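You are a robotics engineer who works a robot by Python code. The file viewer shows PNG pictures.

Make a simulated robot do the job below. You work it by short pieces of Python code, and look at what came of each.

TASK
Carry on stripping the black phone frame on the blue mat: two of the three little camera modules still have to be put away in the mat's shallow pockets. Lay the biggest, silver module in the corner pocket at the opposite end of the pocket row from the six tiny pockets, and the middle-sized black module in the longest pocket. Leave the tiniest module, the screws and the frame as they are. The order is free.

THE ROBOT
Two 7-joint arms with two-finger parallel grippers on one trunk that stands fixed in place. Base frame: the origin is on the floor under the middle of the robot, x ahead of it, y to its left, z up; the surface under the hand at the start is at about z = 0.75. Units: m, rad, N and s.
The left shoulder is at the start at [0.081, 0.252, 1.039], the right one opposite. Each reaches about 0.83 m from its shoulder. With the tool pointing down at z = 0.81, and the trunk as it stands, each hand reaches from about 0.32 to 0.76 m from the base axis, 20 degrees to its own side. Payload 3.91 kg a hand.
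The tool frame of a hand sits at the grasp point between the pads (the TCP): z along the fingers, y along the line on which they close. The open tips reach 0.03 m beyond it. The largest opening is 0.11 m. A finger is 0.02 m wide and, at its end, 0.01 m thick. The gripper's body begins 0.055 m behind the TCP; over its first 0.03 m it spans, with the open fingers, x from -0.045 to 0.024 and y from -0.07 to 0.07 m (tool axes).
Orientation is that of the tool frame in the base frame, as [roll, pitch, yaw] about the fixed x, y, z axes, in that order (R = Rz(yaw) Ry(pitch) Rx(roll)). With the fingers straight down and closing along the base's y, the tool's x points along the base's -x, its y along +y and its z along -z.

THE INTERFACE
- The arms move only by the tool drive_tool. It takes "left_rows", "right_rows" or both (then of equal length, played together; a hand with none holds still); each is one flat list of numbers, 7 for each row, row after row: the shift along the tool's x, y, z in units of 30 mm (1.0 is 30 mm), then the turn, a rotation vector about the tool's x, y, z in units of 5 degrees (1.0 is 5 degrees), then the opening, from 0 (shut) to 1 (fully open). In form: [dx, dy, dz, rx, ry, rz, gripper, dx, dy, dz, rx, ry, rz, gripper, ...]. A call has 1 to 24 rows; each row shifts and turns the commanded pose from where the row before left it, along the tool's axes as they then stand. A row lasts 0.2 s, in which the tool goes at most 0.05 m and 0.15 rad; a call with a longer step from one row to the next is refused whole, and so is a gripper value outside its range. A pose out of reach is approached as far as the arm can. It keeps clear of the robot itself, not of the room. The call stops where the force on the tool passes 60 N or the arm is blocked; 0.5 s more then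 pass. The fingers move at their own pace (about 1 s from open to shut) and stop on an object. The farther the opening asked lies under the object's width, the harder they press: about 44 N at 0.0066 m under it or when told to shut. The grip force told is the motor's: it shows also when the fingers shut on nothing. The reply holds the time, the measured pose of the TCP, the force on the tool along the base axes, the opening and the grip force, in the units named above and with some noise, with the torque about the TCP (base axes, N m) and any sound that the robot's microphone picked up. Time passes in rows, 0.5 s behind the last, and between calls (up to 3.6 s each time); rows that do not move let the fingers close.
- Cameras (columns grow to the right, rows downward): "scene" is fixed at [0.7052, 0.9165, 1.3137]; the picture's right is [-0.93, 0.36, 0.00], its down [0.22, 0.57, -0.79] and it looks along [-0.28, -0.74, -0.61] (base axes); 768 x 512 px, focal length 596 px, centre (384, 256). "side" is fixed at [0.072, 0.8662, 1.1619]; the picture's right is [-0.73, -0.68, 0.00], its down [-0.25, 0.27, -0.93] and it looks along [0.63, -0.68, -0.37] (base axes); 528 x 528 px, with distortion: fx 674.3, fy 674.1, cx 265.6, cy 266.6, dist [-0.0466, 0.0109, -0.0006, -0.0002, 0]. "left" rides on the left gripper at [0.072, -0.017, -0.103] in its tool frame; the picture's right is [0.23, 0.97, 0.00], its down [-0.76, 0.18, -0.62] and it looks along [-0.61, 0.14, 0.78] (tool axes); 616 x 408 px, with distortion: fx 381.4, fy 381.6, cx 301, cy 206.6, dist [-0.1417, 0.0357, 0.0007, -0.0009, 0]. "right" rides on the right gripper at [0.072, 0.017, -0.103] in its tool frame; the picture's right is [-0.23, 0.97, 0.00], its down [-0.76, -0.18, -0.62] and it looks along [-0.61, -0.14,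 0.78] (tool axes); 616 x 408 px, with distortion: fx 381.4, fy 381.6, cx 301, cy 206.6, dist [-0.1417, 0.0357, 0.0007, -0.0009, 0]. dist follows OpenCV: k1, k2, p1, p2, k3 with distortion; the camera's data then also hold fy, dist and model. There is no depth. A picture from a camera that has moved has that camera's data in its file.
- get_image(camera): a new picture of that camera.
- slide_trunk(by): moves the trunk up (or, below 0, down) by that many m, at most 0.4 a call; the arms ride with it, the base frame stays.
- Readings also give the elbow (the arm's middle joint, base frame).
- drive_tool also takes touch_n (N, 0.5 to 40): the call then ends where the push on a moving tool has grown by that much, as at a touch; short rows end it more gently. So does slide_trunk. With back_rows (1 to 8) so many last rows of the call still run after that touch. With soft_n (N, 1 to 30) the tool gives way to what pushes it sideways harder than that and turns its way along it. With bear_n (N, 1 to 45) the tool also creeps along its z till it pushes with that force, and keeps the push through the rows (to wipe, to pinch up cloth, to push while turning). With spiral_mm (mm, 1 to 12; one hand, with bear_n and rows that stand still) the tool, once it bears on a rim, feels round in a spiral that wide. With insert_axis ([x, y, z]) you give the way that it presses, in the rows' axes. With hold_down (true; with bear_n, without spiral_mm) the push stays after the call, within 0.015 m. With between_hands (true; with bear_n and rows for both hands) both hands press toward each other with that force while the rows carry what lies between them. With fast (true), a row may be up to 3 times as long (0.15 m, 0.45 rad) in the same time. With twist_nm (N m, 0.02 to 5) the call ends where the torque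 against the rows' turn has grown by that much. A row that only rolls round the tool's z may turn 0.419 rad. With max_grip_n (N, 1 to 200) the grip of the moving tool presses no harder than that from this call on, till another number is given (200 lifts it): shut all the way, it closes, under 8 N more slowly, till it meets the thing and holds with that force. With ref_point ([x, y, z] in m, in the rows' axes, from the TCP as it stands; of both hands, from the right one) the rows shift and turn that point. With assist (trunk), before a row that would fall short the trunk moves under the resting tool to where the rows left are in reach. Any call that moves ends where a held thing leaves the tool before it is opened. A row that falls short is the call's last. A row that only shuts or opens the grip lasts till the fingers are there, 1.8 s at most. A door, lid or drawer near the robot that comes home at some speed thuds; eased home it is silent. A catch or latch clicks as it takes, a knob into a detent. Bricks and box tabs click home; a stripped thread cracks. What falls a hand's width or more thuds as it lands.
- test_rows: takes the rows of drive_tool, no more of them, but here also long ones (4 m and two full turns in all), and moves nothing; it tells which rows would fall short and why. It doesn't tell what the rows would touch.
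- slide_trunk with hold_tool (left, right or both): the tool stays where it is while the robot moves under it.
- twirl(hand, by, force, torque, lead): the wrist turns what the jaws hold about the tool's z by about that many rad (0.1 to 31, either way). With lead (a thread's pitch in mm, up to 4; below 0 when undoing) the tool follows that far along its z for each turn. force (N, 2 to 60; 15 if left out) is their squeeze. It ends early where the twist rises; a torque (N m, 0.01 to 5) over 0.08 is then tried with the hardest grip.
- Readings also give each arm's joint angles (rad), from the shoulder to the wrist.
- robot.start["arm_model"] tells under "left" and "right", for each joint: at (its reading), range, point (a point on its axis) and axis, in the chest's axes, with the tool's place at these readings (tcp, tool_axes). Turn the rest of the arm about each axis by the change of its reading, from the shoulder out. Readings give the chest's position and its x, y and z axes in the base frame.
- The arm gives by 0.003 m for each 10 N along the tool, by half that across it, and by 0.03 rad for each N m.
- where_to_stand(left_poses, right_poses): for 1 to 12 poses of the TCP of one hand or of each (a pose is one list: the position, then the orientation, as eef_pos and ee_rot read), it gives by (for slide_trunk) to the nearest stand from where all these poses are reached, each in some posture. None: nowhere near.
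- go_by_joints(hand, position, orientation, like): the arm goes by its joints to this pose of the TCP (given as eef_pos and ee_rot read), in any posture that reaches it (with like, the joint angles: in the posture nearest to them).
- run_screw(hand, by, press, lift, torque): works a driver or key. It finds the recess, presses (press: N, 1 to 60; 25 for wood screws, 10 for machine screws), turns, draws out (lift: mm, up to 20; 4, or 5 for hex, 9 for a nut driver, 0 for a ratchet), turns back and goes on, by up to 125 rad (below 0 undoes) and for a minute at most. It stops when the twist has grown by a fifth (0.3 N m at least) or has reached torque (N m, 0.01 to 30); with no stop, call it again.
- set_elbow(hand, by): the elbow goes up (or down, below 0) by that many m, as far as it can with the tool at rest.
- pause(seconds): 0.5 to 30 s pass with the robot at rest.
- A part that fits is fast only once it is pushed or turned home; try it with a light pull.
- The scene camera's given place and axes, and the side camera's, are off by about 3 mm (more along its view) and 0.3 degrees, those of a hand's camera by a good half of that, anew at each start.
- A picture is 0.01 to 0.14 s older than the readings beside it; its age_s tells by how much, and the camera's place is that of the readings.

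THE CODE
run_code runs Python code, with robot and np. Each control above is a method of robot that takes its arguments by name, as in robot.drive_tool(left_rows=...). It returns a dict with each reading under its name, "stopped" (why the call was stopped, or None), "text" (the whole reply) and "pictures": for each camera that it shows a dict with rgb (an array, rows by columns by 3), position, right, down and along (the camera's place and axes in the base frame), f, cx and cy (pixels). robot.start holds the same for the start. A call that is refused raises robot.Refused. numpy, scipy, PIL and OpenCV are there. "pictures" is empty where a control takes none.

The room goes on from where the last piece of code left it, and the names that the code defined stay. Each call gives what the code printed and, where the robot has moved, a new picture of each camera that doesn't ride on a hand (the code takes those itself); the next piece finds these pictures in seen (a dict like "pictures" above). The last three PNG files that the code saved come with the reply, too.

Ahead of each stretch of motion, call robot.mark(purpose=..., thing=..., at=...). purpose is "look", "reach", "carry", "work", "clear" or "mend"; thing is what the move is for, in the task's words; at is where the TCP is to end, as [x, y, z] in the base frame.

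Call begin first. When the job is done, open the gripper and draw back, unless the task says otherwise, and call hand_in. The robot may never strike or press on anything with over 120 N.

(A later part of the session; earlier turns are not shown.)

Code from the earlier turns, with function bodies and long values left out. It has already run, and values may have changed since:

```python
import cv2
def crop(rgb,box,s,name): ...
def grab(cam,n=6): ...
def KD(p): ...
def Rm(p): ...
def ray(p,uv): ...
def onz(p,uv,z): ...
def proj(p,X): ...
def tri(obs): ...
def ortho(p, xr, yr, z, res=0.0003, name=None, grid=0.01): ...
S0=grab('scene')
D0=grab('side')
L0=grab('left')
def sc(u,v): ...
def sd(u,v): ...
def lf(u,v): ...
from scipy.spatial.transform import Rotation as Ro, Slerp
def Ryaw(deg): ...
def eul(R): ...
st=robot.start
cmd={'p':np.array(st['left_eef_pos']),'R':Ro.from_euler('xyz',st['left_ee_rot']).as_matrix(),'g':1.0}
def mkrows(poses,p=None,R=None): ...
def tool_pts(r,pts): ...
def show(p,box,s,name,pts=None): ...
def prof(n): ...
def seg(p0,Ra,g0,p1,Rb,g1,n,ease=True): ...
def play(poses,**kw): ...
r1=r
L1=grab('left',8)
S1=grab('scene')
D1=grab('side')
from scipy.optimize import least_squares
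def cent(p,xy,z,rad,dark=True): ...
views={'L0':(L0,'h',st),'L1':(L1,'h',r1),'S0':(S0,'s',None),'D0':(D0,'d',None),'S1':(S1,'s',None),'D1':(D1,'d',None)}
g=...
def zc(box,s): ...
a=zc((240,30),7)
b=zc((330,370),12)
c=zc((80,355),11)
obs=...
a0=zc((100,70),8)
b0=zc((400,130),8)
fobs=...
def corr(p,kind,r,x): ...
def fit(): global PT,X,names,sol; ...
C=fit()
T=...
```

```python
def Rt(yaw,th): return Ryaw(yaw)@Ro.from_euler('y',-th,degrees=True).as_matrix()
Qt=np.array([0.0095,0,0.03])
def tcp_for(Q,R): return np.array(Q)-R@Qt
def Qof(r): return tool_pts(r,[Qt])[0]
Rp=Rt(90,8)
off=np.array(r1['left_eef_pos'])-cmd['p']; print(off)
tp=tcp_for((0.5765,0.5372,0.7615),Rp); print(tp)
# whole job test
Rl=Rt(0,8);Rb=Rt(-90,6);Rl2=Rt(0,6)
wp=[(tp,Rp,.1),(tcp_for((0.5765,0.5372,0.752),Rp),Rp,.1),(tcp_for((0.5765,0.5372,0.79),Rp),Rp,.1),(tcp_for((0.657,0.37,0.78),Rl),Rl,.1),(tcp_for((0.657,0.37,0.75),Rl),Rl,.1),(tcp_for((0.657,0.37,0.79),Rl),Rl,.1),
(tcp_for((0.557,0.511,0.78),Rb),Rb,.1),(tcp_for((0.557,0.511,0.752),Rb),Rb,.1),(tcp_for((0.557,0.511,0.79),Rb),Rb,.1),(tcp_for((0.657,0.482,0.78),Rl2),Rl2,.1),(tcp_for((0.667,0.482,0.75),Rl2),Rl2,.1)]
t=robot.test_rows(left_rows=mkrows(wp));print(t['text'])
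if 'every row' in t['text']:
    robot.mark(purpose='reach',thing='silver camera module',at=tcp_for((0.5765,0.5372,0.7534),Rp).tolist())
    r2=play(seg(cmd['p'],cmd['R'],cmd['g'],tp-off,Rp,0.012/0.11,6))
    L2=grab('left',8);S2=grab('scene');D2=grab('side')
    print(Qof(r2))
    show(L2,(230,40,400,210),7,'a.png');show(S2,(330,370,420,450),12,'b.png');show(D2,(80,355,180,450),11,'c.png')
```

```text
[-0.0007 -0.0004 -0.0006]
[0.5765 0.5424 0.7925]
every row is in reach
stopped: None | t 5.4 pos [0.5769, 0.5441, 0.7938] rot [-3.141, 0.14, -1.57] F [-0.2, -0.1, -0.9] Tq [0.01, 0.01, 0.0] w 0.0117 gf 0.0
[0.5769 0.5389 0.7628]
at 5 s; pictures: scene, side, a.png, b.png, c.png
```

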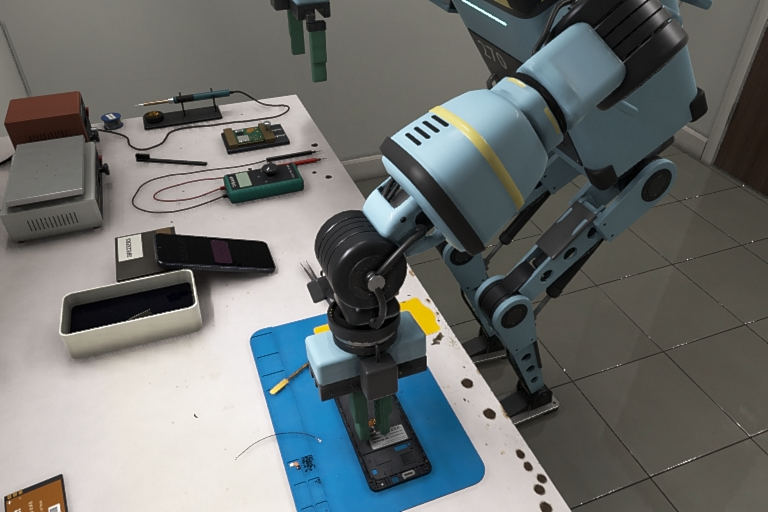

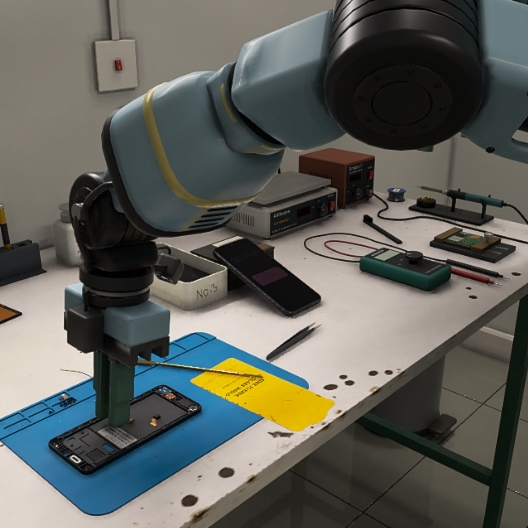

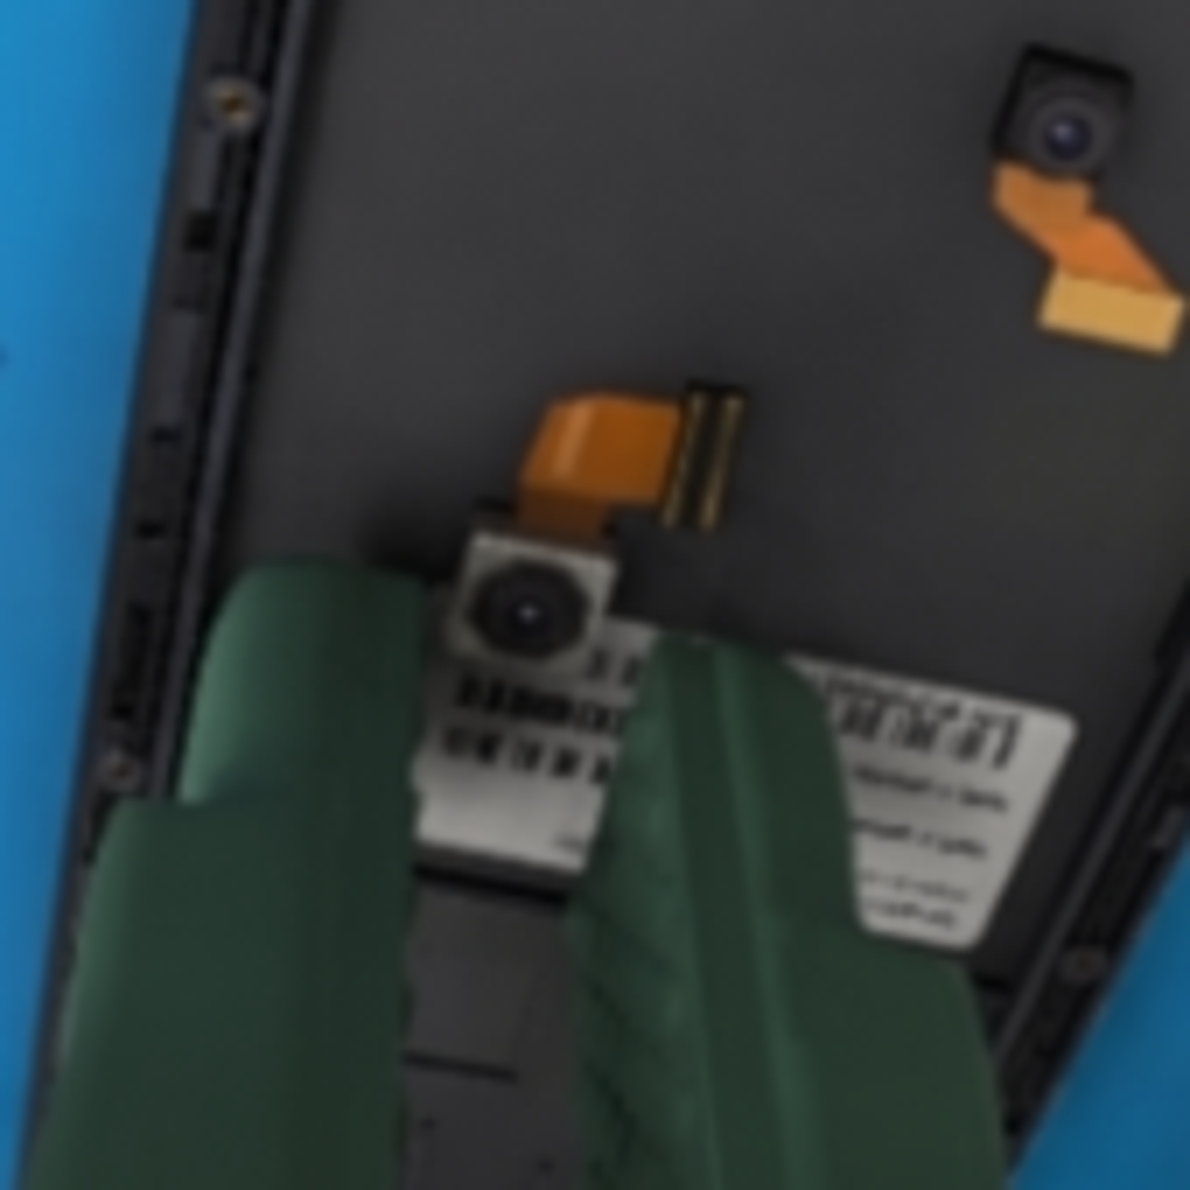

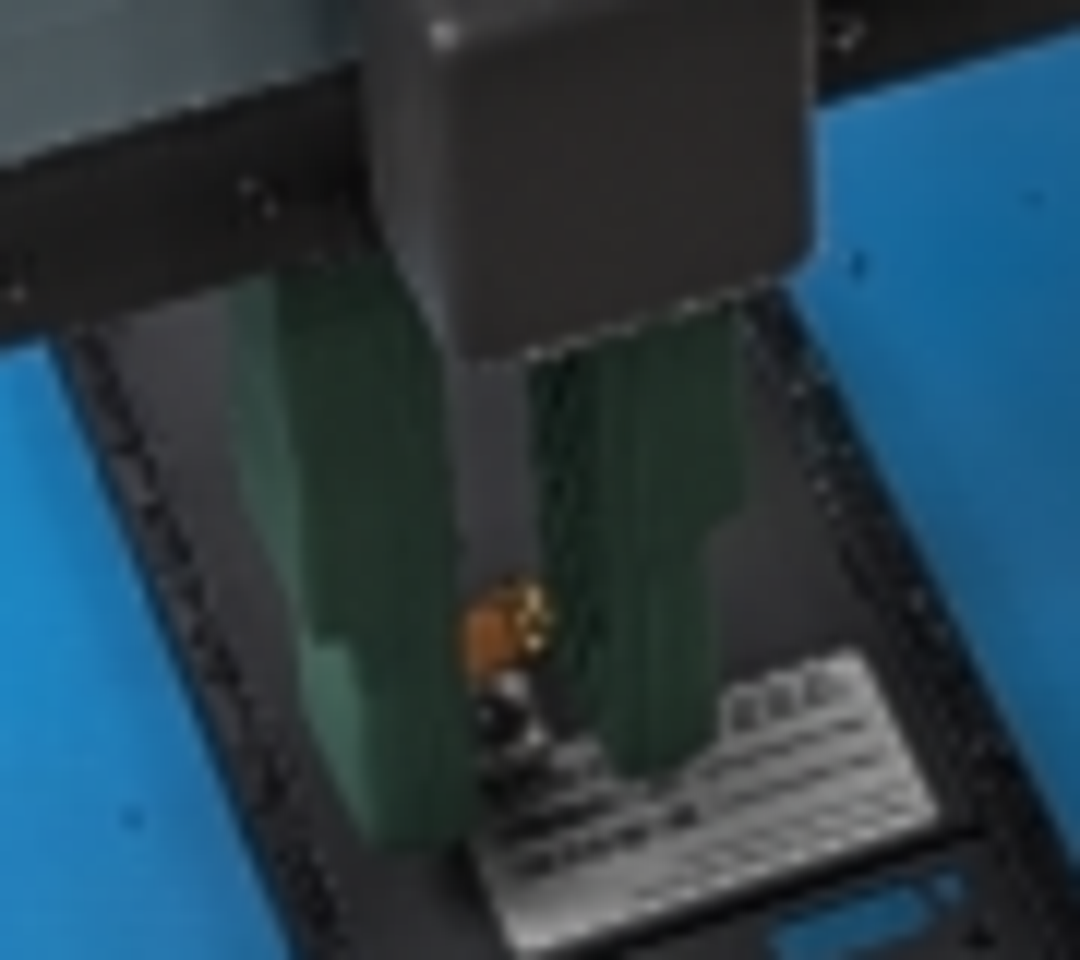

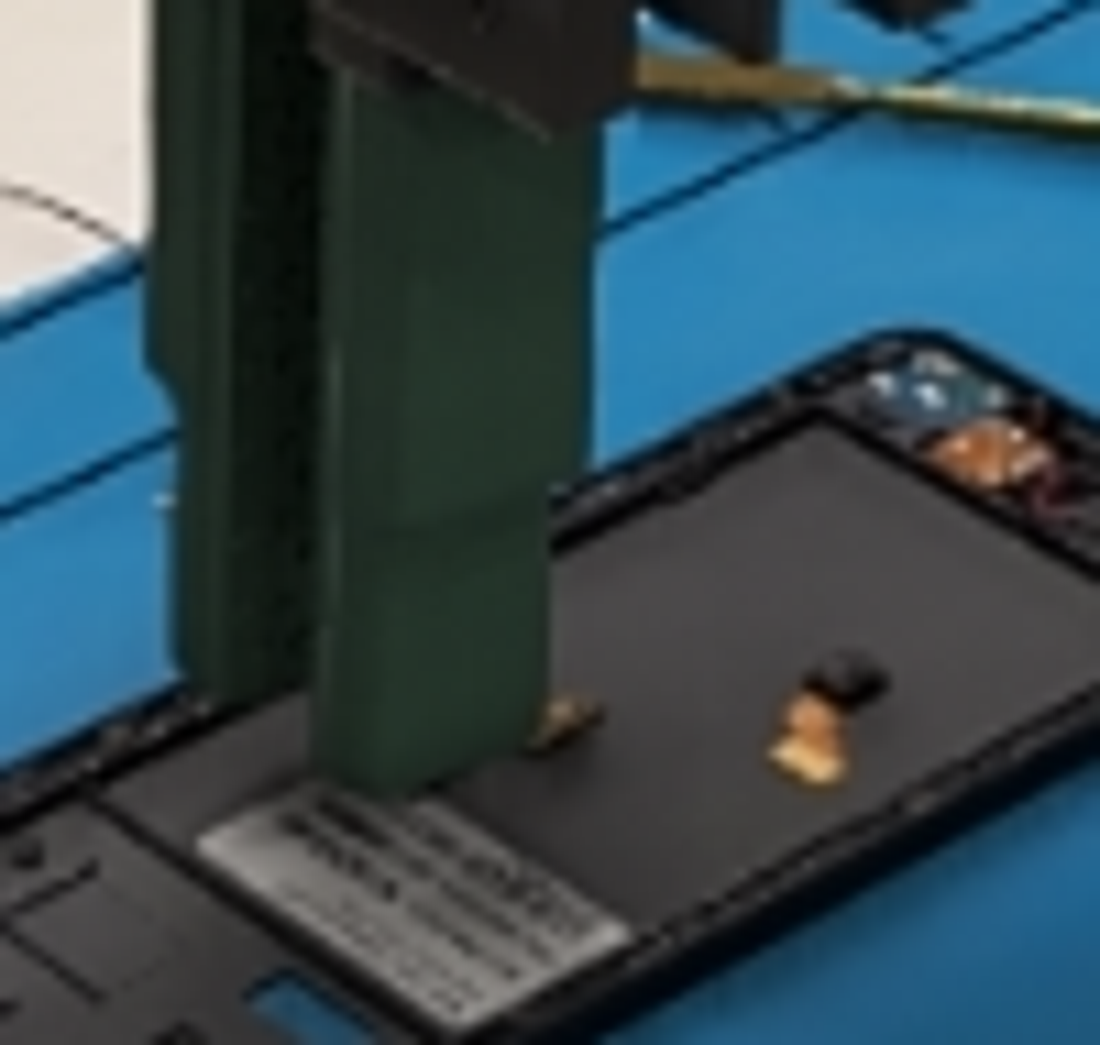

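```python
ps=[robot.get_image(camera='left') for i in range(5)]
print(ps[0].keys()); print([p['pictures']['left']['position'] for p in ps])
views['L2']=(L2,'h',r2);views['S2']=(S2,'s',None);views['D2']=(D2,'d',None)
a2=zc((230,40),7)
obs+=[('lensS','L2',a2(528,611),.3),('lensB','L2',a2(1066,133),.3),('conB','L2',a2(1112,311),.3),('silA','L2',a2(475,530),.4),('silB','L2',a2(620,556),.4),
('B_lab2','L2',a2(1082,715),.5),('B_lab3','L2',a2(973,953),.5),('B_lab3','S1',b(946,818),.5),('B_lab3','D1',c(456,1036),.5),
('scr1','L2',a2(233,104),.3),('scr1','L1',a(185,137),.3),('scr2','L2',a2(1082,963),.4),('scr2','L1',a(905,906),.4),
('conS','L2',a2(705,461),.4),('conS','L1',a(568,441),.4),('conS','S1',b(530,615),.7),('conS','D1',c(555,724),.8)]
for k in ['s1','s2','A','B']:
    uv=proj(corr(L2,'h',r2,X),PT['T_'+k])[0]; print(k,uv)
    if 15<uv[0]<600 and 15<uv[1]<270: obs.append(('T_'+k,'L2',cent(L2,onz(L2,uv,0.75)[:2],0.75,0.012),0.25))
for k,dark in [('M_w',False),('M_d',True)]:
    uv=proj(corr(L2,'h',r2,X),PT[k])[0]; u2=cent(L2,onz(L2,uv,0.751)[:2],0.751,0.003,dark);print(k,uv,u2)
    if np.linalg.norm(uv-u2)<4: obs.append((k,'L2',u2,0.4))
fobs+=[('L2',r2,1,-1,a2(427,577)),('L2',r2,1,1,a2(657,630)),('L2',r2,-1,1,a2(565,902)),('S2',r2,-1,1,b(612,772))]
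def fit():
    global names,X,sol,PT
    names=sorted({o[0] for o in obs}); vs=list(views)
    X0=[tri([(views[v][0],np.array(uv)) for n,v,uv,s in obs if n==k])[0] for k in names]
    nv=len(vs);N=24
    x0=np.r_[np.zeros(18),9,30,750,752,753,0.5,np.zeros(6*nv),np.ravel(X0)*1e3]
    def unpack(x):
        C={}
        for i,v in enumerate(vs):
            p,kind,r=views[v]; xx=x[:18].copy()
            if kind=='h': xx[:6]+=x[N+6*i:N+6+6*i]
            C[v]=corr(p,kind,r,xx)
        return C,dict(zip(names,x[N+6*nv:].reshape(-1,3)*1e-3))
    def f(x):
        C,Pt=unpack(x); res=[]
        for n,v,uv,s in obs: res+=list((proj(C[v],Pt[n])[0]-uv)/s)
        for v,r,sx,sy,uv in fobs:
            cam=corr(*views[v],x) 
            res+=list((proj(cam,tool_pts(r,[(sx*x[18]*1e-3,sy*(r['left_gripper_width']/2+x[23]*1e-3),x[19]*1e-3)]))[0]-uv)/0.6)
        res+=list(x[:3]/1.8)+list(x[3:6]/3.)+list(x[6:9]/3.5)+list(x[9:12]/5.)+list(x[12:15]/3.5)+list(x[15:18]/5.)+[(x[18]-9.5)/1,(x[19]-30)/1.,x[23]/2]
        res+=list(x[N:N+6*nv]/np.tile([.2,.2,.2,1,1,1],nv))
        for n in names:
            if n[:2] in('T_','M_','B_'): res.append((Pt[n][2]*1e3-x[20+['T_','M_','B_'].index(n[:2])])/0.05)
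        res+=[(x[22]-zb)/0.2 for zb in ZB]
        return np.array(res)
    sol=least_squares(f,x0,loss='soft_l1',f_scale=2.); X=sol.x; C,PT=unpack(X)
    cov=np.linalg.pinv(sol.jac.T@sol.jac); sdv=np.sqrt(np.diag(cov))
    print('cost',sol.cost,len(sol.fun)-len(X));print('hand',X[:6].round(1),sdv[:6].round(1));print('scene',X[6:12].round(1),'side',X[12:18].round(1));print('a,tip,zT,zM,zB,pad',X[18:24].round(2),sdv[18:24].round(2))
    for i,n in enumerate(names):
        if n[:2]!='T_': print(n,PT[n],sdv[N+6*nv+3*i:N+3+6*nv+3*i].round(2))
    for i,o in enumerate(obs):
        if np.abs(sol.fun[2*i:2*i+2]).max()>2.5: print('big',o[:2],sol.fun[2*i:2*i+2]*o[3])
    print('finger res',(sol.fun[2*len(obs):2*len(obs)+2*len(fobs)]*0.6).round(1))
    return C
ZB=[]
C=fit()
ortho(C['L2'],(0.555,0.605),(0.515,0.575),PT['silA'][2],0.00006,'a.png',0.005);
```

```text
dict_keys(['stopped', 'text', 'taken', 'pictures'])
[array([0.5938, 0.4574, 0.8857]), array([0.5938, 0.4574, 0.8857]), array([0.5938, 0.4574, 0.8857]), array([0.5938, 0.4574, 0.8857]), array([0.5938, 0.4574, 0.8857])]
s1 [598.1726 141.2451]
Traceback (most recent call last):
  File "code11", line 12, in <module>
    if 15<uv[0]<600 and 15<uv[1]<270: obs.append(('T_'+k,'L2',cent(L2,onz(L2,uv,0.75)[:2],0.75,0.012),0.25))
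                                                              ~~~~^^^^^^^^^^^^^^^^^^^^^^^^^^^^^^^^^^^
  File "code8", line 11, in cent
    k=1+np.argmin(np.linalg.norm(ce[1:]-30,axis=1))
        ~~~~~~~~~^^^^^^^^^^^^^^^^^^^^^^^^^^^^^^^^^^
ValueError: attempt to get argmin of an empty sequence
at 5 s; pictures: none, as the robot has not moved
```

```python
for k,dark in [('M_w',False),('M_d',True)]:
    uv=proj(corr(L2,'h',r2,X),PT[k])[0]; u2=cent(L2,onz(L2,uv,0.751)[:2],0.751,0.003,dark);print(k,uv,u2)
    if np.linalg.norm(uv-u2)<4: obs.append((k,'L2',u2,0.4))
fobs+=[('L2',r2,1,-1,a2(427,577)),('L2',r2,1,1,a2(657,630)),('L2',r2,-1,1,a2(565,902)),('S2',r2,-1,1,b(612,772))]
def fit():
    global names,X,sol,PT
    names=sorted({o[0] for o in obs}); vs=list(views)
    X0=[tri([(views[v][0],np.array(uv)) for n,v,uv,s in obs if n==k])[0] for k in names]
    nv=len(vs);N=24
    x0=np.r_[np.zeros(18),9,30,750,752,753,0.5,np.zeros(6*nv),np.ravel(X0)*1e3]
    def unpack(x):
        C={}
        for i,v in enumerate(vs):
            p,kind,r=views[v]; xx=x[:18].copy()
            if kind=='h': xx[:6]+=x[N+6*i:N+6+6*i]
            C[v]=corr(p,kind,r,xx)
        return C,dict(zip(names,x[N+6*nv:].reshape(-1,3)*1e-3))
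    def f(x):
        C,Pt=unpack(x); res=[]
        for n,v,uv,s in obs: res+=list((proj(C[v],Pt[n])[0]-uv)/s)
        for v,r,sx,sy,uv in fobs:
            cam=corr(*views[v],x) 
            res+=list((proj(cam,tool_pts(r,[(sx*x[18]*1e-3,sy*(r['left_gripper_width']/2+x[23]*1e-3),x[19]*1e-3)]))[0]-uv)/0.6)
        res+=list(x[:3]/1.8)+list(x[3:6]/3.)+list(x[6:9]/3.5)+list(x[9:12]/5.)+list(x[12:15]/3.5)+list(x[15:18]/5.)+[(x[18]-9.5)/1,(x[19]-30)/1.,x[23]/2]
        res+=list(x[N:N+6*nv]/np.tile([.2,.2,.2,1,1,1],nv))
        for n in names:
            if n[:2] in('T_','M_','B_'): res.append((Pt[n][2]*1e3-x[20+['T_','M_','B_'].index(n[:2])])/0.05)
        res+=[(x[22]-zb)/0.2 for zb in ZB]
        return np.array(res)
    sol=least_squares(f,x0,loss='soft_l1',f_scale=2.); X=sol.x; C,PT=unpack(X)
    cov=np.linalg.pinv(sol.jac.T@sol.jac); sdv=np.sqrt(np.diag(cov))
    print('cost',sol.cost,len(sol.fun)-len(X));print('hand',X[:6].round(1),sdv[:6].round(1));print('scene',X[6:12].round(1),'side',X[12:18].round(1));print('a,tip,zT,zM,zB,pad',X[18:24].round(2),sdv[18:24].round(2))
    for i,n in enumerate(names):
        if n[:2]!='T_': print(n,PT[n],sdv[N+6*nv+3*i:N+3+6*nv+3*i].round(2))
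    for i,o in enumerate(obs):
        if np.abs(sol.fun[2*i:2*i+2]).max()>2.5: print('big',o[:2],sol.fun[2*i:2*i+2]*o[3])
    print('finger res',(sol.fun[2*len(obs):2*len(obs)+2*len(fobs)]*0.6).round(1))
    return C
ZB=[]
C=fit()
ortho(C['L2'],(0.555,0.605),(0.515,0.575),PT['silA'][2],0.00006,'a.png',0.005);
```

```text
M_w [183.8946 165.092 ] [181.311  161.8336]
M_d [445.958  163.4536] [445.8962 159.7241]
cost 126.03726087115577 124
hand [-0.3 -2.5 -3.5 -1.6 -0.1 -1.7] [0.3 0.7 0.9 1.7 1.6 1.6]
scene [ 0.6  4.6 -1.5  5.3  1.9  2.7] side [ 1.4  1.2 -1.5  2.2 -1.3  0.8]
a,tip,zT,zM,zB,pad [  9.55  31.13 747.41 749.56 751.15   0.64] [0.14 1.03 1.08 1.09 1.09 0.14]
B_lab1 [0.5822 0.5636 0.7511] [0.31 0.38 1.09]
B_lab2 [0.5411 0.5434 0.7512] [0.28 0.34 1.09]
B_lab3 [0.5408 0.5637 0.7512] [0.32 0.39 1.09]
M_d [0.5091 0.5462 0.7496] [0.32 0.33 1.09]
M_w [0.6279 0.5785 0.7496] [0.32 0.38 1.09]
conB [0.5499 0.5167 0.7516] [0.26 0.33 1.14]
conS [0.5694 0.5305 0.7536] [0.25 0.38 1.18]
lensB [0.5567 0.5067 0.7538] [0.27 0.35 1.19]
lensS [0.5769 0.5416 0.7557] [0.22 0.33 1.1 ]
scr1 [0.5989 0.5162 0.7528] [0.24 0.55 1.56]
scr2 [0.5351 0.5596 0.755 ] [0.58 0.93 1.7 ]
silA [0.5812 0.5372 0.7553] [0.23 0.37 1.15]
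silB [0.5726 0.5372 0.7548] [0.24 0.37 1.15]
spk [0.5583 0.6042 0.7526] [0.3  0.37 1.1 ]
finger res [-1.  -0.1 -0.8 -0.  -1.9  0.1 -1.6  0.2  2.3 -3.4  1.  -4.2  2.  -3.   0.6 -0.8 -0.1 -0.5  0.3  0.4 -0.   6.6 -0.9  5.8  0.5  6.   0.5  0.8]
at 5 s; pictures: a.png
```

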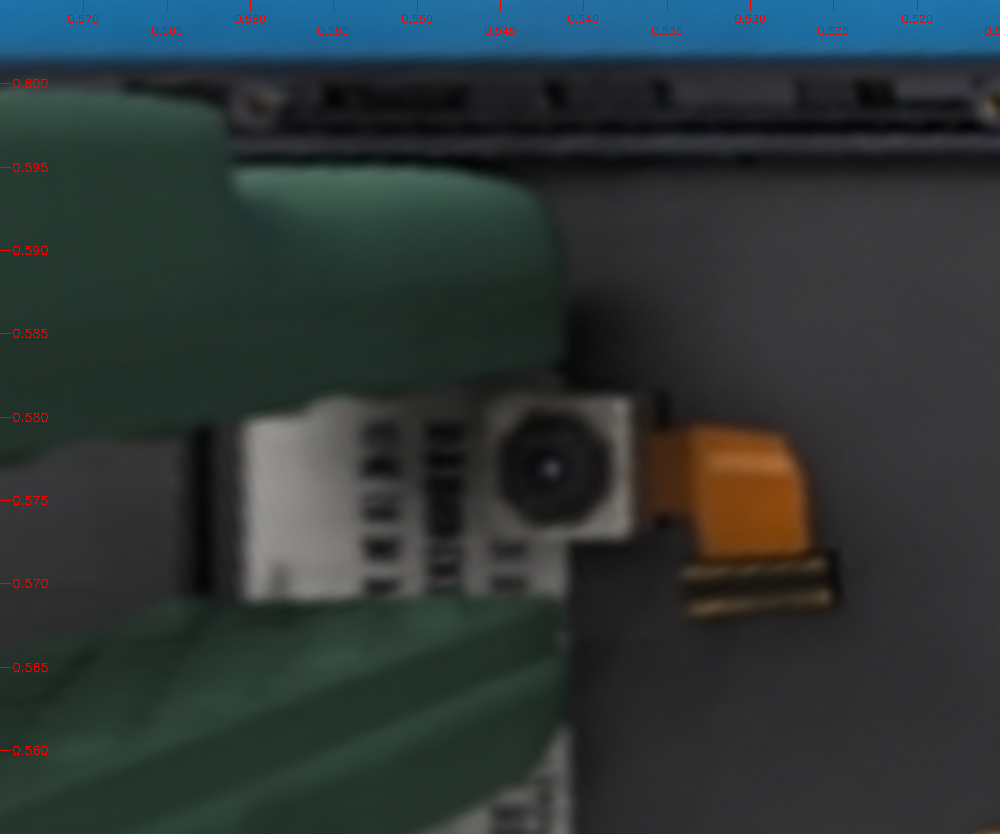

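```python
def rpose(r): return np.array(r['left_eef_pos']),Ro.from_euler('xyz',r['left_ee_rot']).as_matrix()
for nm,p,r in [('st',st['pictures']['left'],st),('L0',L0,st),('L1',L1,r1),('L2',L2,r2)]:
    t,R=rpose(r); print(nm,R.T@(np.array(p['position'])-t),(Rm(p)@R).ravel())
print(r2['pictures'].keys())
print(cmd['p'],eul(cmd['R']))
```

```text
st [ 0.0711 -0.0155 -0.1033] [ 0.2265  0.974   0.0012 -0.7618  0.1779 -0.6229 -0.607   0.1403  0.7823]
L0 [ 0.0711 -0.0155 -0.1033] [ 0.2265  0.974   0.0012 -0.7618  0.1779 -0.6229 -0.607   0.1403  0.7823]
L1 [ 0.0693 -0.0164 -0.1038] [ 0.2272  0.9738  0.0018 -0.7618  0.1789 -0.6227 -0.6069  0.1401  0.7824]
L2 [ 0.073  -0.0169 -0.1031] [ 0.2298  0.9733  0.0009 -0.7615  0.1804 -0.6225 -0.606   0.1423  0.7825]
dict_keys([])
[0.5772 0.5428 0.7931] [-3.141592653589793, 0.13962634015954656, -1.5707963267948966]
at 5 s; pictures: none, as the robot has not moved
```

```python
Mt=np.array([0.072,-0.017,-0.103]); 
MR=Ro.from_matrix([Rm(p)@rpose(r)[1] for p,r in [(L0,st),(L1,r1),(L2,r2)]]).mean().as_matrix()  # rows: cam axes in tool
stops={'0':dict(r=st,p=L0,c=None),'1':dict(r=r1,p=L1,c=(np.array([0.577,0.54,0.825]),Ryaw(90))),'2':dict(r=r2,p=L2,c=(cmd['p'].copy(),cmd['R'].copy()))}
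def prior(k):
    s=stops[k]; t1,R1=rpose(s['r']); R2=Rm(s['p']).T@MR; t2=np.array(s['p']['position'])-R2@Mt
    ts=[t1,t2];Rs=[R1,R2]
    if s['c'] is not None: ts.append(s['c'][0]);Rs.append(s['c'][1])
    return np.mean(ts,0),Ro.from_matrix(Rs).mean().as_matrix(),ts
def handcam(p,t,R,x):
    q=dict(p); q['position']=t+R@Mt; q['right'],q['down'],q['along']=MR@R.T
    return corr(q,'h',None,x)
def fit(verbose=True):
    global names,X,sol,PT,TP
    names=sorted({o[0] for o in obs}); ks=list(stops); nv=len(ks);N=24
    pri={k:prior(k) for k in ks}
    X0=[tri([(views[v][0],np.array(uv)) for n,v,uv,s in obs if n==k])[0] for k in names]
    x0=np.r_[np.zeros(18),9,30,750,752,753,0.5,np.zeros(6*nv),np.ravel(X0)*1e3]
    def unpack(x):
        T={k:(pri[k][0]+x[N+6*i:N+3+6*i]*1e-3,Ro.from_rotvec(x[N+3+6*i:N+6+6*i]*1e-3).as_matrix()@pri[k][1]) for i,k in enumerate(ks)}
        C={}
        for v,(p,kind,r) in views.items():
            C[v]=handcam(p,*T[v[1:]],x) if kind=='h' else corr(p,kind,r,x)
        return C,dict(zip(names,x[N+6*nv:].reshape(-1,3)*1e-3)),T
    def f(x):
        C,Pt,T=unpack(x); res=[]
        for n,v,uv,s in obs: res+=list((proj(C[v],Pt[n])[0]-uv)/s)
        for v,r,sx,sy,uv in fobs:
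            t,R=T[v[1:]]
            res+=list((proj(C[v],t+R@np.array([sx*x[18]*1e-3,sy*(r['left_gripper_width']/2+x[23]*1e-3),x[19]*1e-3]))[0]-uv)/0.5)
        res+=list(x[:3]/1.8)+list(x[3:6]/3.)+list(x[6:9]/3.5)+list(x[9:12]/5.)+list(x[12:15]/3.5)+list(x[15:18]/5.)+[(x[18]-9.5)/1,(x[19]-30)/.5,x[23]/2]
        res+=list(x[N:N+6*nv]/np.tile([.45,.45,.45,1.2,1.2,1.2],nv))
        for n in names:
            if n[:2] in('T_','M_','B_'): res.append((Pt[n][2]*1e3-x[20+['T_','M_','B_'].index(n[:2])])/0.05)
        res+=[(x[22]-zb)/0.3 for zb in ZB]
        return np.array(res)
    sol=least_squares(f,x0,loss='soft_l1',f_scale=2.); X=sol.x; C,PT,TP=unpack(X)
    cov=np.linalg.pinv(sol.jac.T@sol.jac); sdv=np.sqrt(np.diag(cov))
    print('cost',sol.cost,len(sol.fun)-len(X));print('hand',X[:6].round(1),sdv[:6].round(1));print('scene',X[6:12].round(1),'side',X[12:18].round(1));print('a,tip,zT,zM,zB,pad',X[18:24].round(2),sdv[18:24].round(2))
    for i,n in enumerate(names):
        if n[:2]!='T_' and verbose: print(n,PT[n],sdv[N+6*nv+3*i:N+3+6*nv+3*i].round(2))
    for i,o in enumerate(obs):
        if np.abs(sol.fun[2*i:2*i+2]).max()>2.5: print('big',o[:2],sol.fun[2*i:2*i+2]*o[3])
    print('finger res',(sol.fun[2*len(obs):2*len(obs)+2*len(fobs)]*0.5).round(1))
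    for k in ks: print('pose',k,TP[k][0],'Q',TP[k][0]+TP[k][1]@Qt,'reads',[t.round(4).tolist() for t in pri[k][2]])
    return C
C=fit()
ortho(C['L2'],(0.555,0.605),(0.515,0.575),PT['silA'][2],0.00006,'a.png',0.005);
```

```text
cost 20.86112676868508 124
hand [-0.  -0.7 -3.3 -1.1 -1.5 -2.4] [0.3 0.4 0.5 1.7 1.7 1.5]
scene [ 0.   3.5 -1.2  5.6  1.   3.7] side [ 0.5  0.1  0.1  2.3 -1.3  1.5]
a,tip,zT,zM,zB,pad [  9.51  30.08 749.56 751.41 753.     0.69] [0.09 0.48 0.68 0.67 0.67 0.1 ]
B_lab1 [0.582  0.5639 0.753 ] [0.4  0.43 0.67]
B_lab2 [0.541  0.5438 0.753 ] [0.37 0.39 0.67]
B_lab3 [0.5408 0.564  0.753 ] [0.4  0.44 0.67]
M_d [0.5092 0.5466 0.7514] [0.39 0.38 0.67]
M_w [0.6275 0.5787 0.7514] [0.41 0.44 0.67]
conB [0.5498 0.5172 0.7536] [0.36 0.38 0.74]
conS [0.5692 0.5309 0.7555] [0.35 0.43 0.82]
lensB [0.5566 0.5071 0.7559] [0.37 0.39 0.83]
lensS [0.5767 0.5419 0.7575] [0.34 0.39 0.69]
scr1 [0.5984 0.5164 0.7554] [0.35 0.59 1.35]
scr2 [0.5349 0.5602 0.7564] [0.64 0.96 1.47]
silA [0.5809 0.5375 0.7572] [0.35 0.42 0.76]
silB [0.5723 0.5375 0.7566] [0.35 0.42 0.76]
spk [0.5581 0.6044 0.7545] [0.39 0.42 0.71]
finger res [-0.1 -0.8 -0.1 -0.7 -0.1 -0.   0.1  0.   0.5  0.4 -0.6 -0.4  0.5  0.3  0.2 -0.3 -0.4 -0.  -0.2  0.3 -0.4  0.7 -0.6 -0.   0.8  0.8  0.1  0.5]
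pose 0 [0.3636 0.475  1.0214] Q [0.354  0.475  0.9914] reads [[0.3633, 0.474, 1.0213], [0.3642, 0.4754, 1.0216]]
pose 1 [0.5767 0.5403 0.825 ] Q [0.5767 0.5307 0.795 ] reads [[0.5763, 0.5396, 0.8244], [0.5758, 0.5424, 0.8251], [0.577, 0.54, 0.825]]
pose 2 [0.5768 0.5433 0.7935] Q [0.5768 0.5381 0.7625] reads [[0.5769, 0.5441, 0.7938], [0.5766, 0.543, 0.7937], [0.5772, 0.5428, 0.7931]]
at 5 s; pictures: a.png
```

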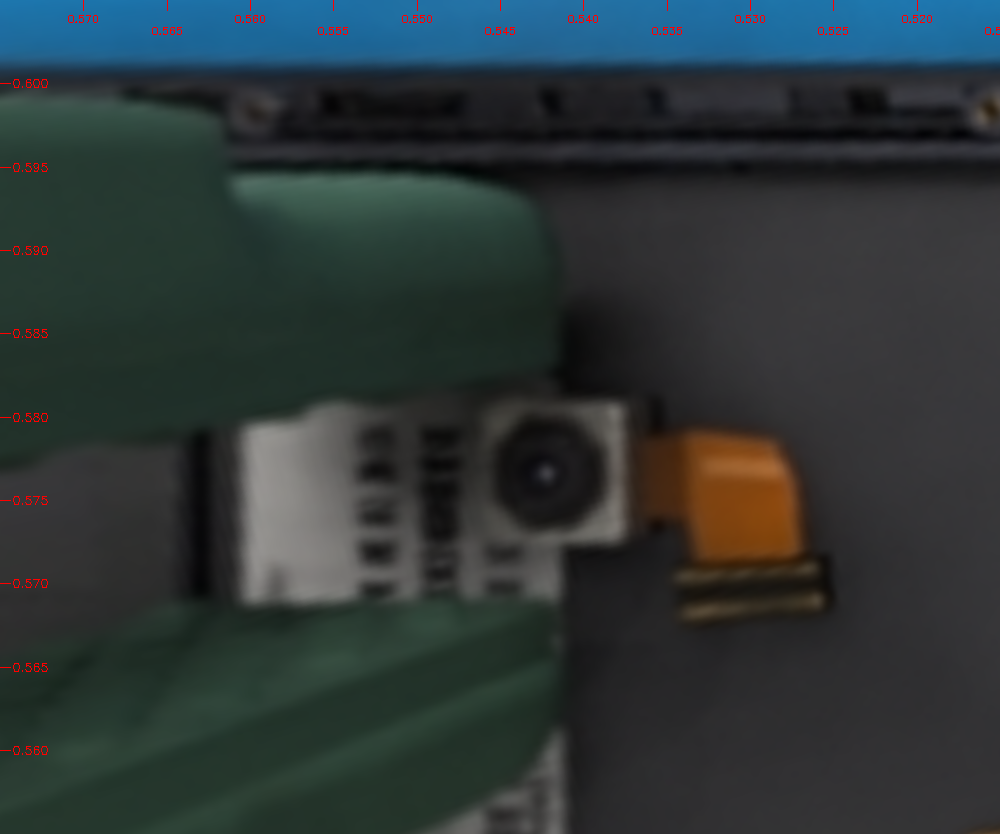

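```python
Qnow=TP['2'][0]+TP['2'][1]@Qt
d=np.array([0.5766,0.5372,0.7548])-Qnow
p1=cmd['p']+d; g0=cmd['g']
poses=seg(cmd['p'],Rp,g0,p1+[0,0,0.005],Rp,g0,1,False)+seg(p1+[0,0,0.005],Rp,g0,p1,Rp,g0,2,False)+seg(p1,Rp,g0,p1-[0,0,0.004],Rp,g0,10,False)
r3=play(poses,touch_n=2.0)
print(r3['text'][:600]); print(Qof(r3))
L3=grab('left',8)
show(L3,(230,40,400,210),7,'a.png')
```

```text
stopped: stopped in row 7 (left hand): the force on the tool changed by as much as was asked; the commanded pose now lies on the row's line, as far along as the tool got | t 7.4 pos [0.5766, 0.5427, 0.7838] rot [-3.141, 0.14, -1.57] F [0.6, 0.3, 0.2] Tq [-0.01, 0.02, 0.0] w 0.0117 gf 0.1
t: 7.4
left_eef_pos: [0.5766, 0.5427, 0.7838]
left_ee_rot: [-3.141, 0.14, -1.57]
left_force: [0.6, 0.3, 0.2]
left_wrist_torque: [-0.01, 0.02, 0.0]
left_gripper_width: 0.0117
left_grasp_force: 0.1
left_joint angles: [-0.504, 2.375, 0.312, 1.176, 2.203, -0.969, 1.593]
left_elbow: [0.3091, 0.4766, 1.1243]
right_eef_pos: [0.4955, 0.0483, 1.0111]
right_ee_rot: [-3.141, 0.0, -3.141]
right_force: [-0.1, 0.7, 0.0]
right_wrist_torque: [0.0, -0.03, -0.03]
right_gripper_width: 0.1101
right_grasp_force: 0.1
right_joint angles: [2.349, 0.028, -1.318, 1.347, -1.435, 1.862, -1.778]
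right_elbow: [0.4077, -0.2
[0.5766 0.5375 0.7528]
at 7 s; pictures: scene, side, a.png
```

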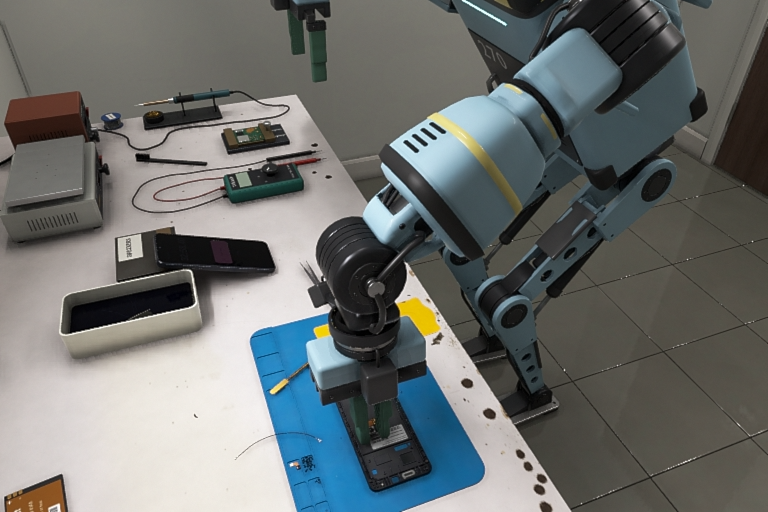

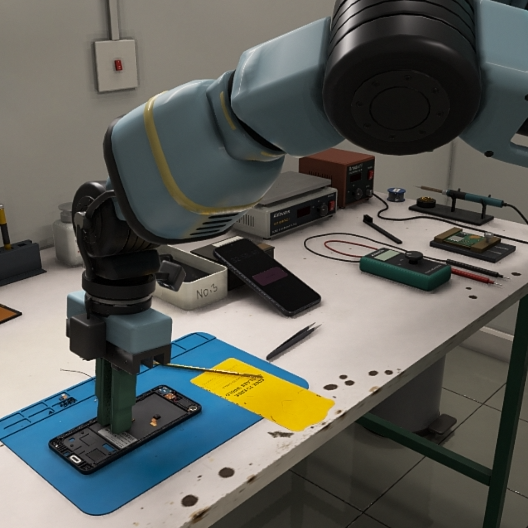

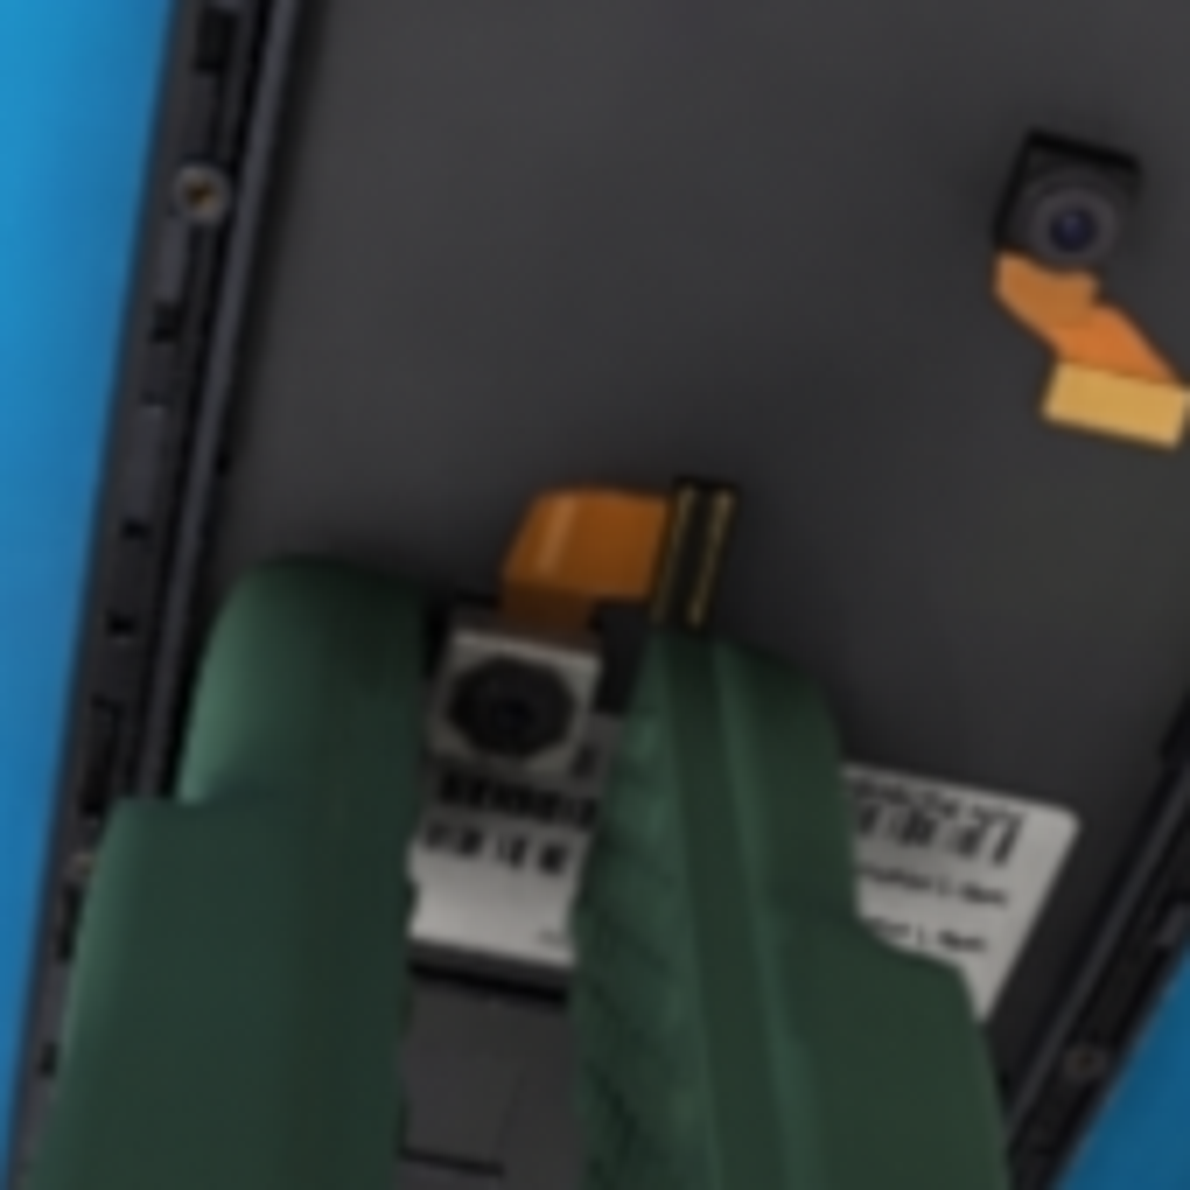

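```python
views['L3']=(L3,'h',r3); stops['3']=dict(r=r3,p=L3,c=(p1-[0,0,0.0014],Rp))
obs+=[('lensB','L3',a2(1072,228),.3),('conB','L3',a2(1119,405),.4),('silA','L3',a2(455,628),.4),('silB','L3',a2(604,655),.4),
('B_lab2','L3',a2(1084,812),.5),('scr1','L3',a2(201,195),.3),('scr2','L3',a2(1085,1060),.4),('conS','L3',a2(692,557),.4)]
for k,dark in [('M_w',False),('M_d',True)]:
    uv=proj(handcam(L3,*prior('3')[:2],X),PT[k])[0]; u2=cent(L3,onz(L3,uv,0.751)[:2],0.751,0.003,dark);print(k,uv,u2)
    if np.linalg.norm(uv-u2)<4: obs.append((k,'L3',u2,0.4))
C=fit()
```

```text
M_w [176.4838 176.7249] [175.6842 174.7211]
M_d [449.4016 174.9334] [448.1866 173.3026]
cost 24.696384789503153 144
hand [ 0.  -0.7 -3.3 -1.1 -1.5 -2.4] [0.3 0.4 0.5 1.7 1.6 1.5]
scene [-0.   3.5 -1.6  5.8  1.1  3.4] side [ 0.4  0.4 -0.1  2.1 -1.5  1.4]
a,tip,zT,zM,zB,pad [  9.51  30.1  749.27 751.09 752.69   0.7 ] [0.09 0.48 0.66 0.65 0.65 0.1 ]
B_lab1 [0.5822 0.5639 0.7527] [0.36 0.4  0.65]
B_lab2 [0.5412 0.5437 0.7527] [0.32 0.35 0.65]
B_lab3 [0.5409 0.5639 0.7527] [0.37 0.41 0.65]
M_d [0.5093 0.5466 0.7511] [0.35 0.34 0.64]
M_w [0.6278 0.5786 0.7511] [0.35 0.39 0.65]
conB [0.5499 0.5171 0.7534] [0.32 0.35 0.72]
conS [0.5693 0.5308 0.7552] [0.31 0.4  0.78]
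lensB [0.5568 0.507  0.7559] [0.33 0.36 0.8 ]
lensS [0.5768 0.5418 0.7572] [0.29 0.35 0.68]
scr1 [0.5985 0.5163 0.7554] [0.3  0.52 1.11]
scr2 [0.5348 0.5607 0.7553] [0.54 0.82 1.21]
silA [0.581  0.5374 0.7569] [0.29 0.39 0.73]
silB [0.5725 0.5375 0.7563] [0.3  0.39 0.73]
spk [0.5583 0.6044 0.7543] [0.35 0.4  0.69]
finger res [-0.1 -0.8 -0.  -0.7 -0.1 -0.1  0.1  0.   0.5  0.4 -0.6 -0.4  0.5  0.3  0.2 -0.4 -0.4 -0.1 -0.2  0.3 -0.4  0.7 -0.6 -0.   0.8  0.8  0.2  0.5]
pose 0 [0.3635 0.475  1.0213] Q [0.354  0.475  0.9914] reads [[0.3633, 0.474, 1.0213], [0.3642, 0.4754, 1.0216]]
pose 1 [0.5768 0.5402 0.8248] Q [0.5768 0.5307 0.7948] reads [[0.5763, 0.5396, 0.8244], [0.5758, 0.5424, 0.8251], [0.577, 0.54, 0.825]]
pose 2 [0.5769 0.5433 0.7932] Q [0.577  0.5381 0.7622] reads [[0.5769, 0.5441, 0.7938], [0.5766, 0.543, 0.7937], [0.5772, 0.5428, 0.7931]]
pose 3 [0.5764 0.5424 0.7845] Q [0.5764 0.5371 0.7535] reads [[0.5766, 0.5427, 0.7838], [0.5762, 0.5423, 0.784], [0.577, 0.5419, 0.784]]
at 7 s; pictures: none, as the robot has not moved
```

```python
cmd['p']=p1-np.array([0,0,0.0012]); cmd['R']=Rp
pg=cmd['p']+[0.0002,0,0.0004]
r4=play([(pg,Rp,g0),(pg,Rp,0.0),(pg,Rp,0.0),(pg,Rp,0.0)],max_grip_n=8)
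L4=grab('left',8)
show(L4,(230,40,400,210),7,'a.png')
```

```text
stopped: None | t 8.8 pos [0.5766, 0.5427, 0.7838] rot [-3.141, 0.14, -1.57] F [0.6, 0.3, 0.2] Tq [0.01, 0.01, -0.01] w 0.008 gf 7.1
at 9 s; pictures: scene, side, a.png
```

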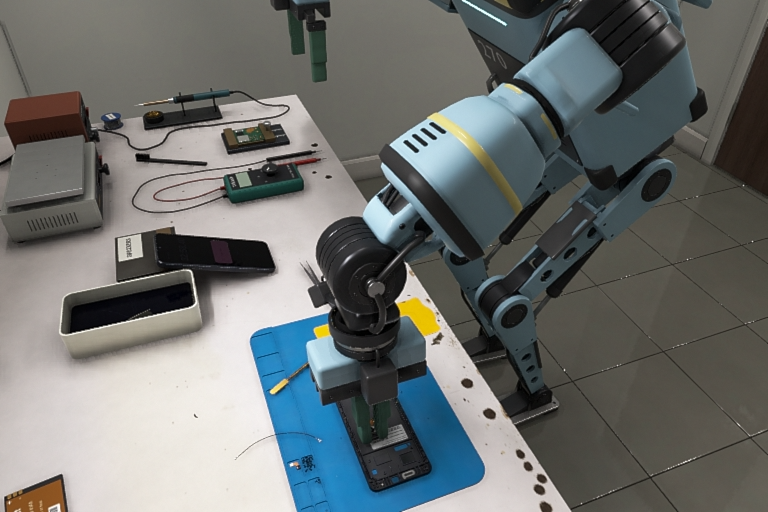

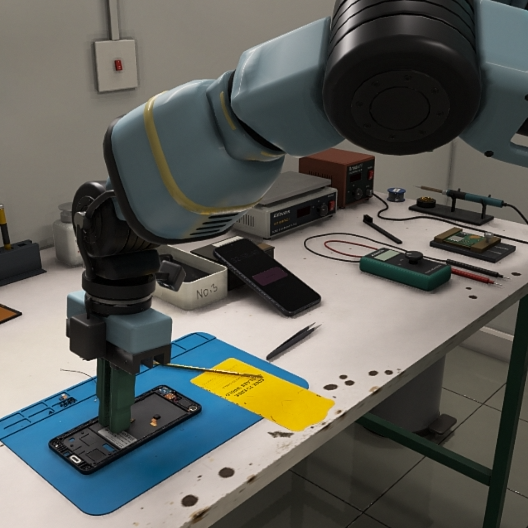

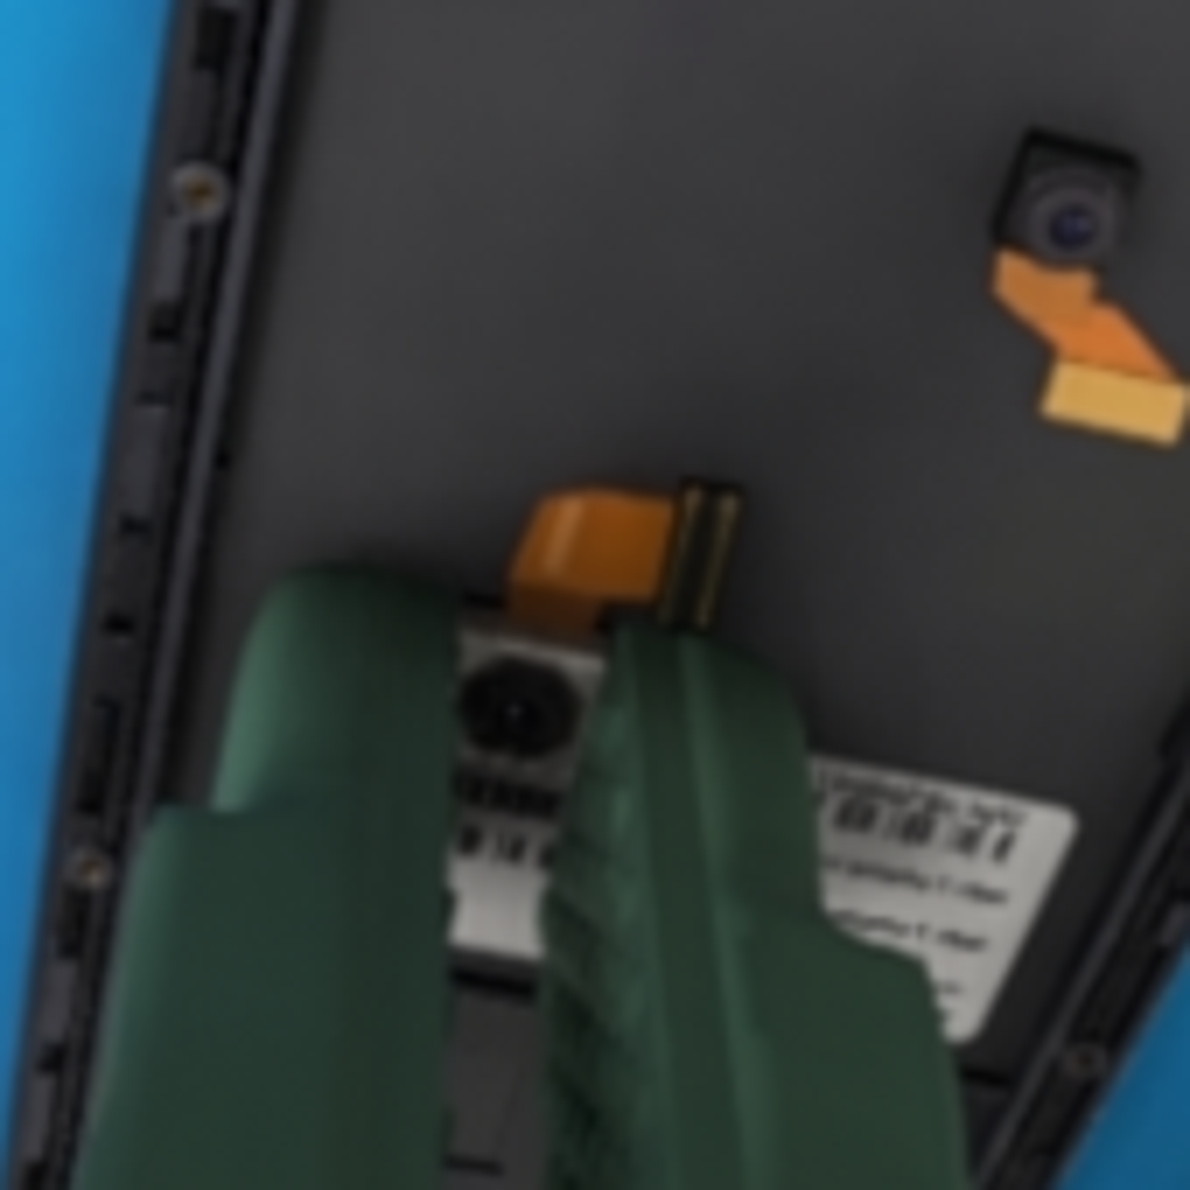

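```python
ortho(C['S0'],(0.625,0.69),(0.33,0.56),0.753,0.00015,'a.png',0.01)
ortho(C['D0'],(0.625,0.69),(0.33,0.56),0.753,0.00015,'b.png',0.01)
ortho(C['L2'],(0.625,0.69),(0.46,0.64),0.753,0.00012,'c.png',0.01);
```

```text
at 9 s; pictures: a.png, b.png, c.png
```

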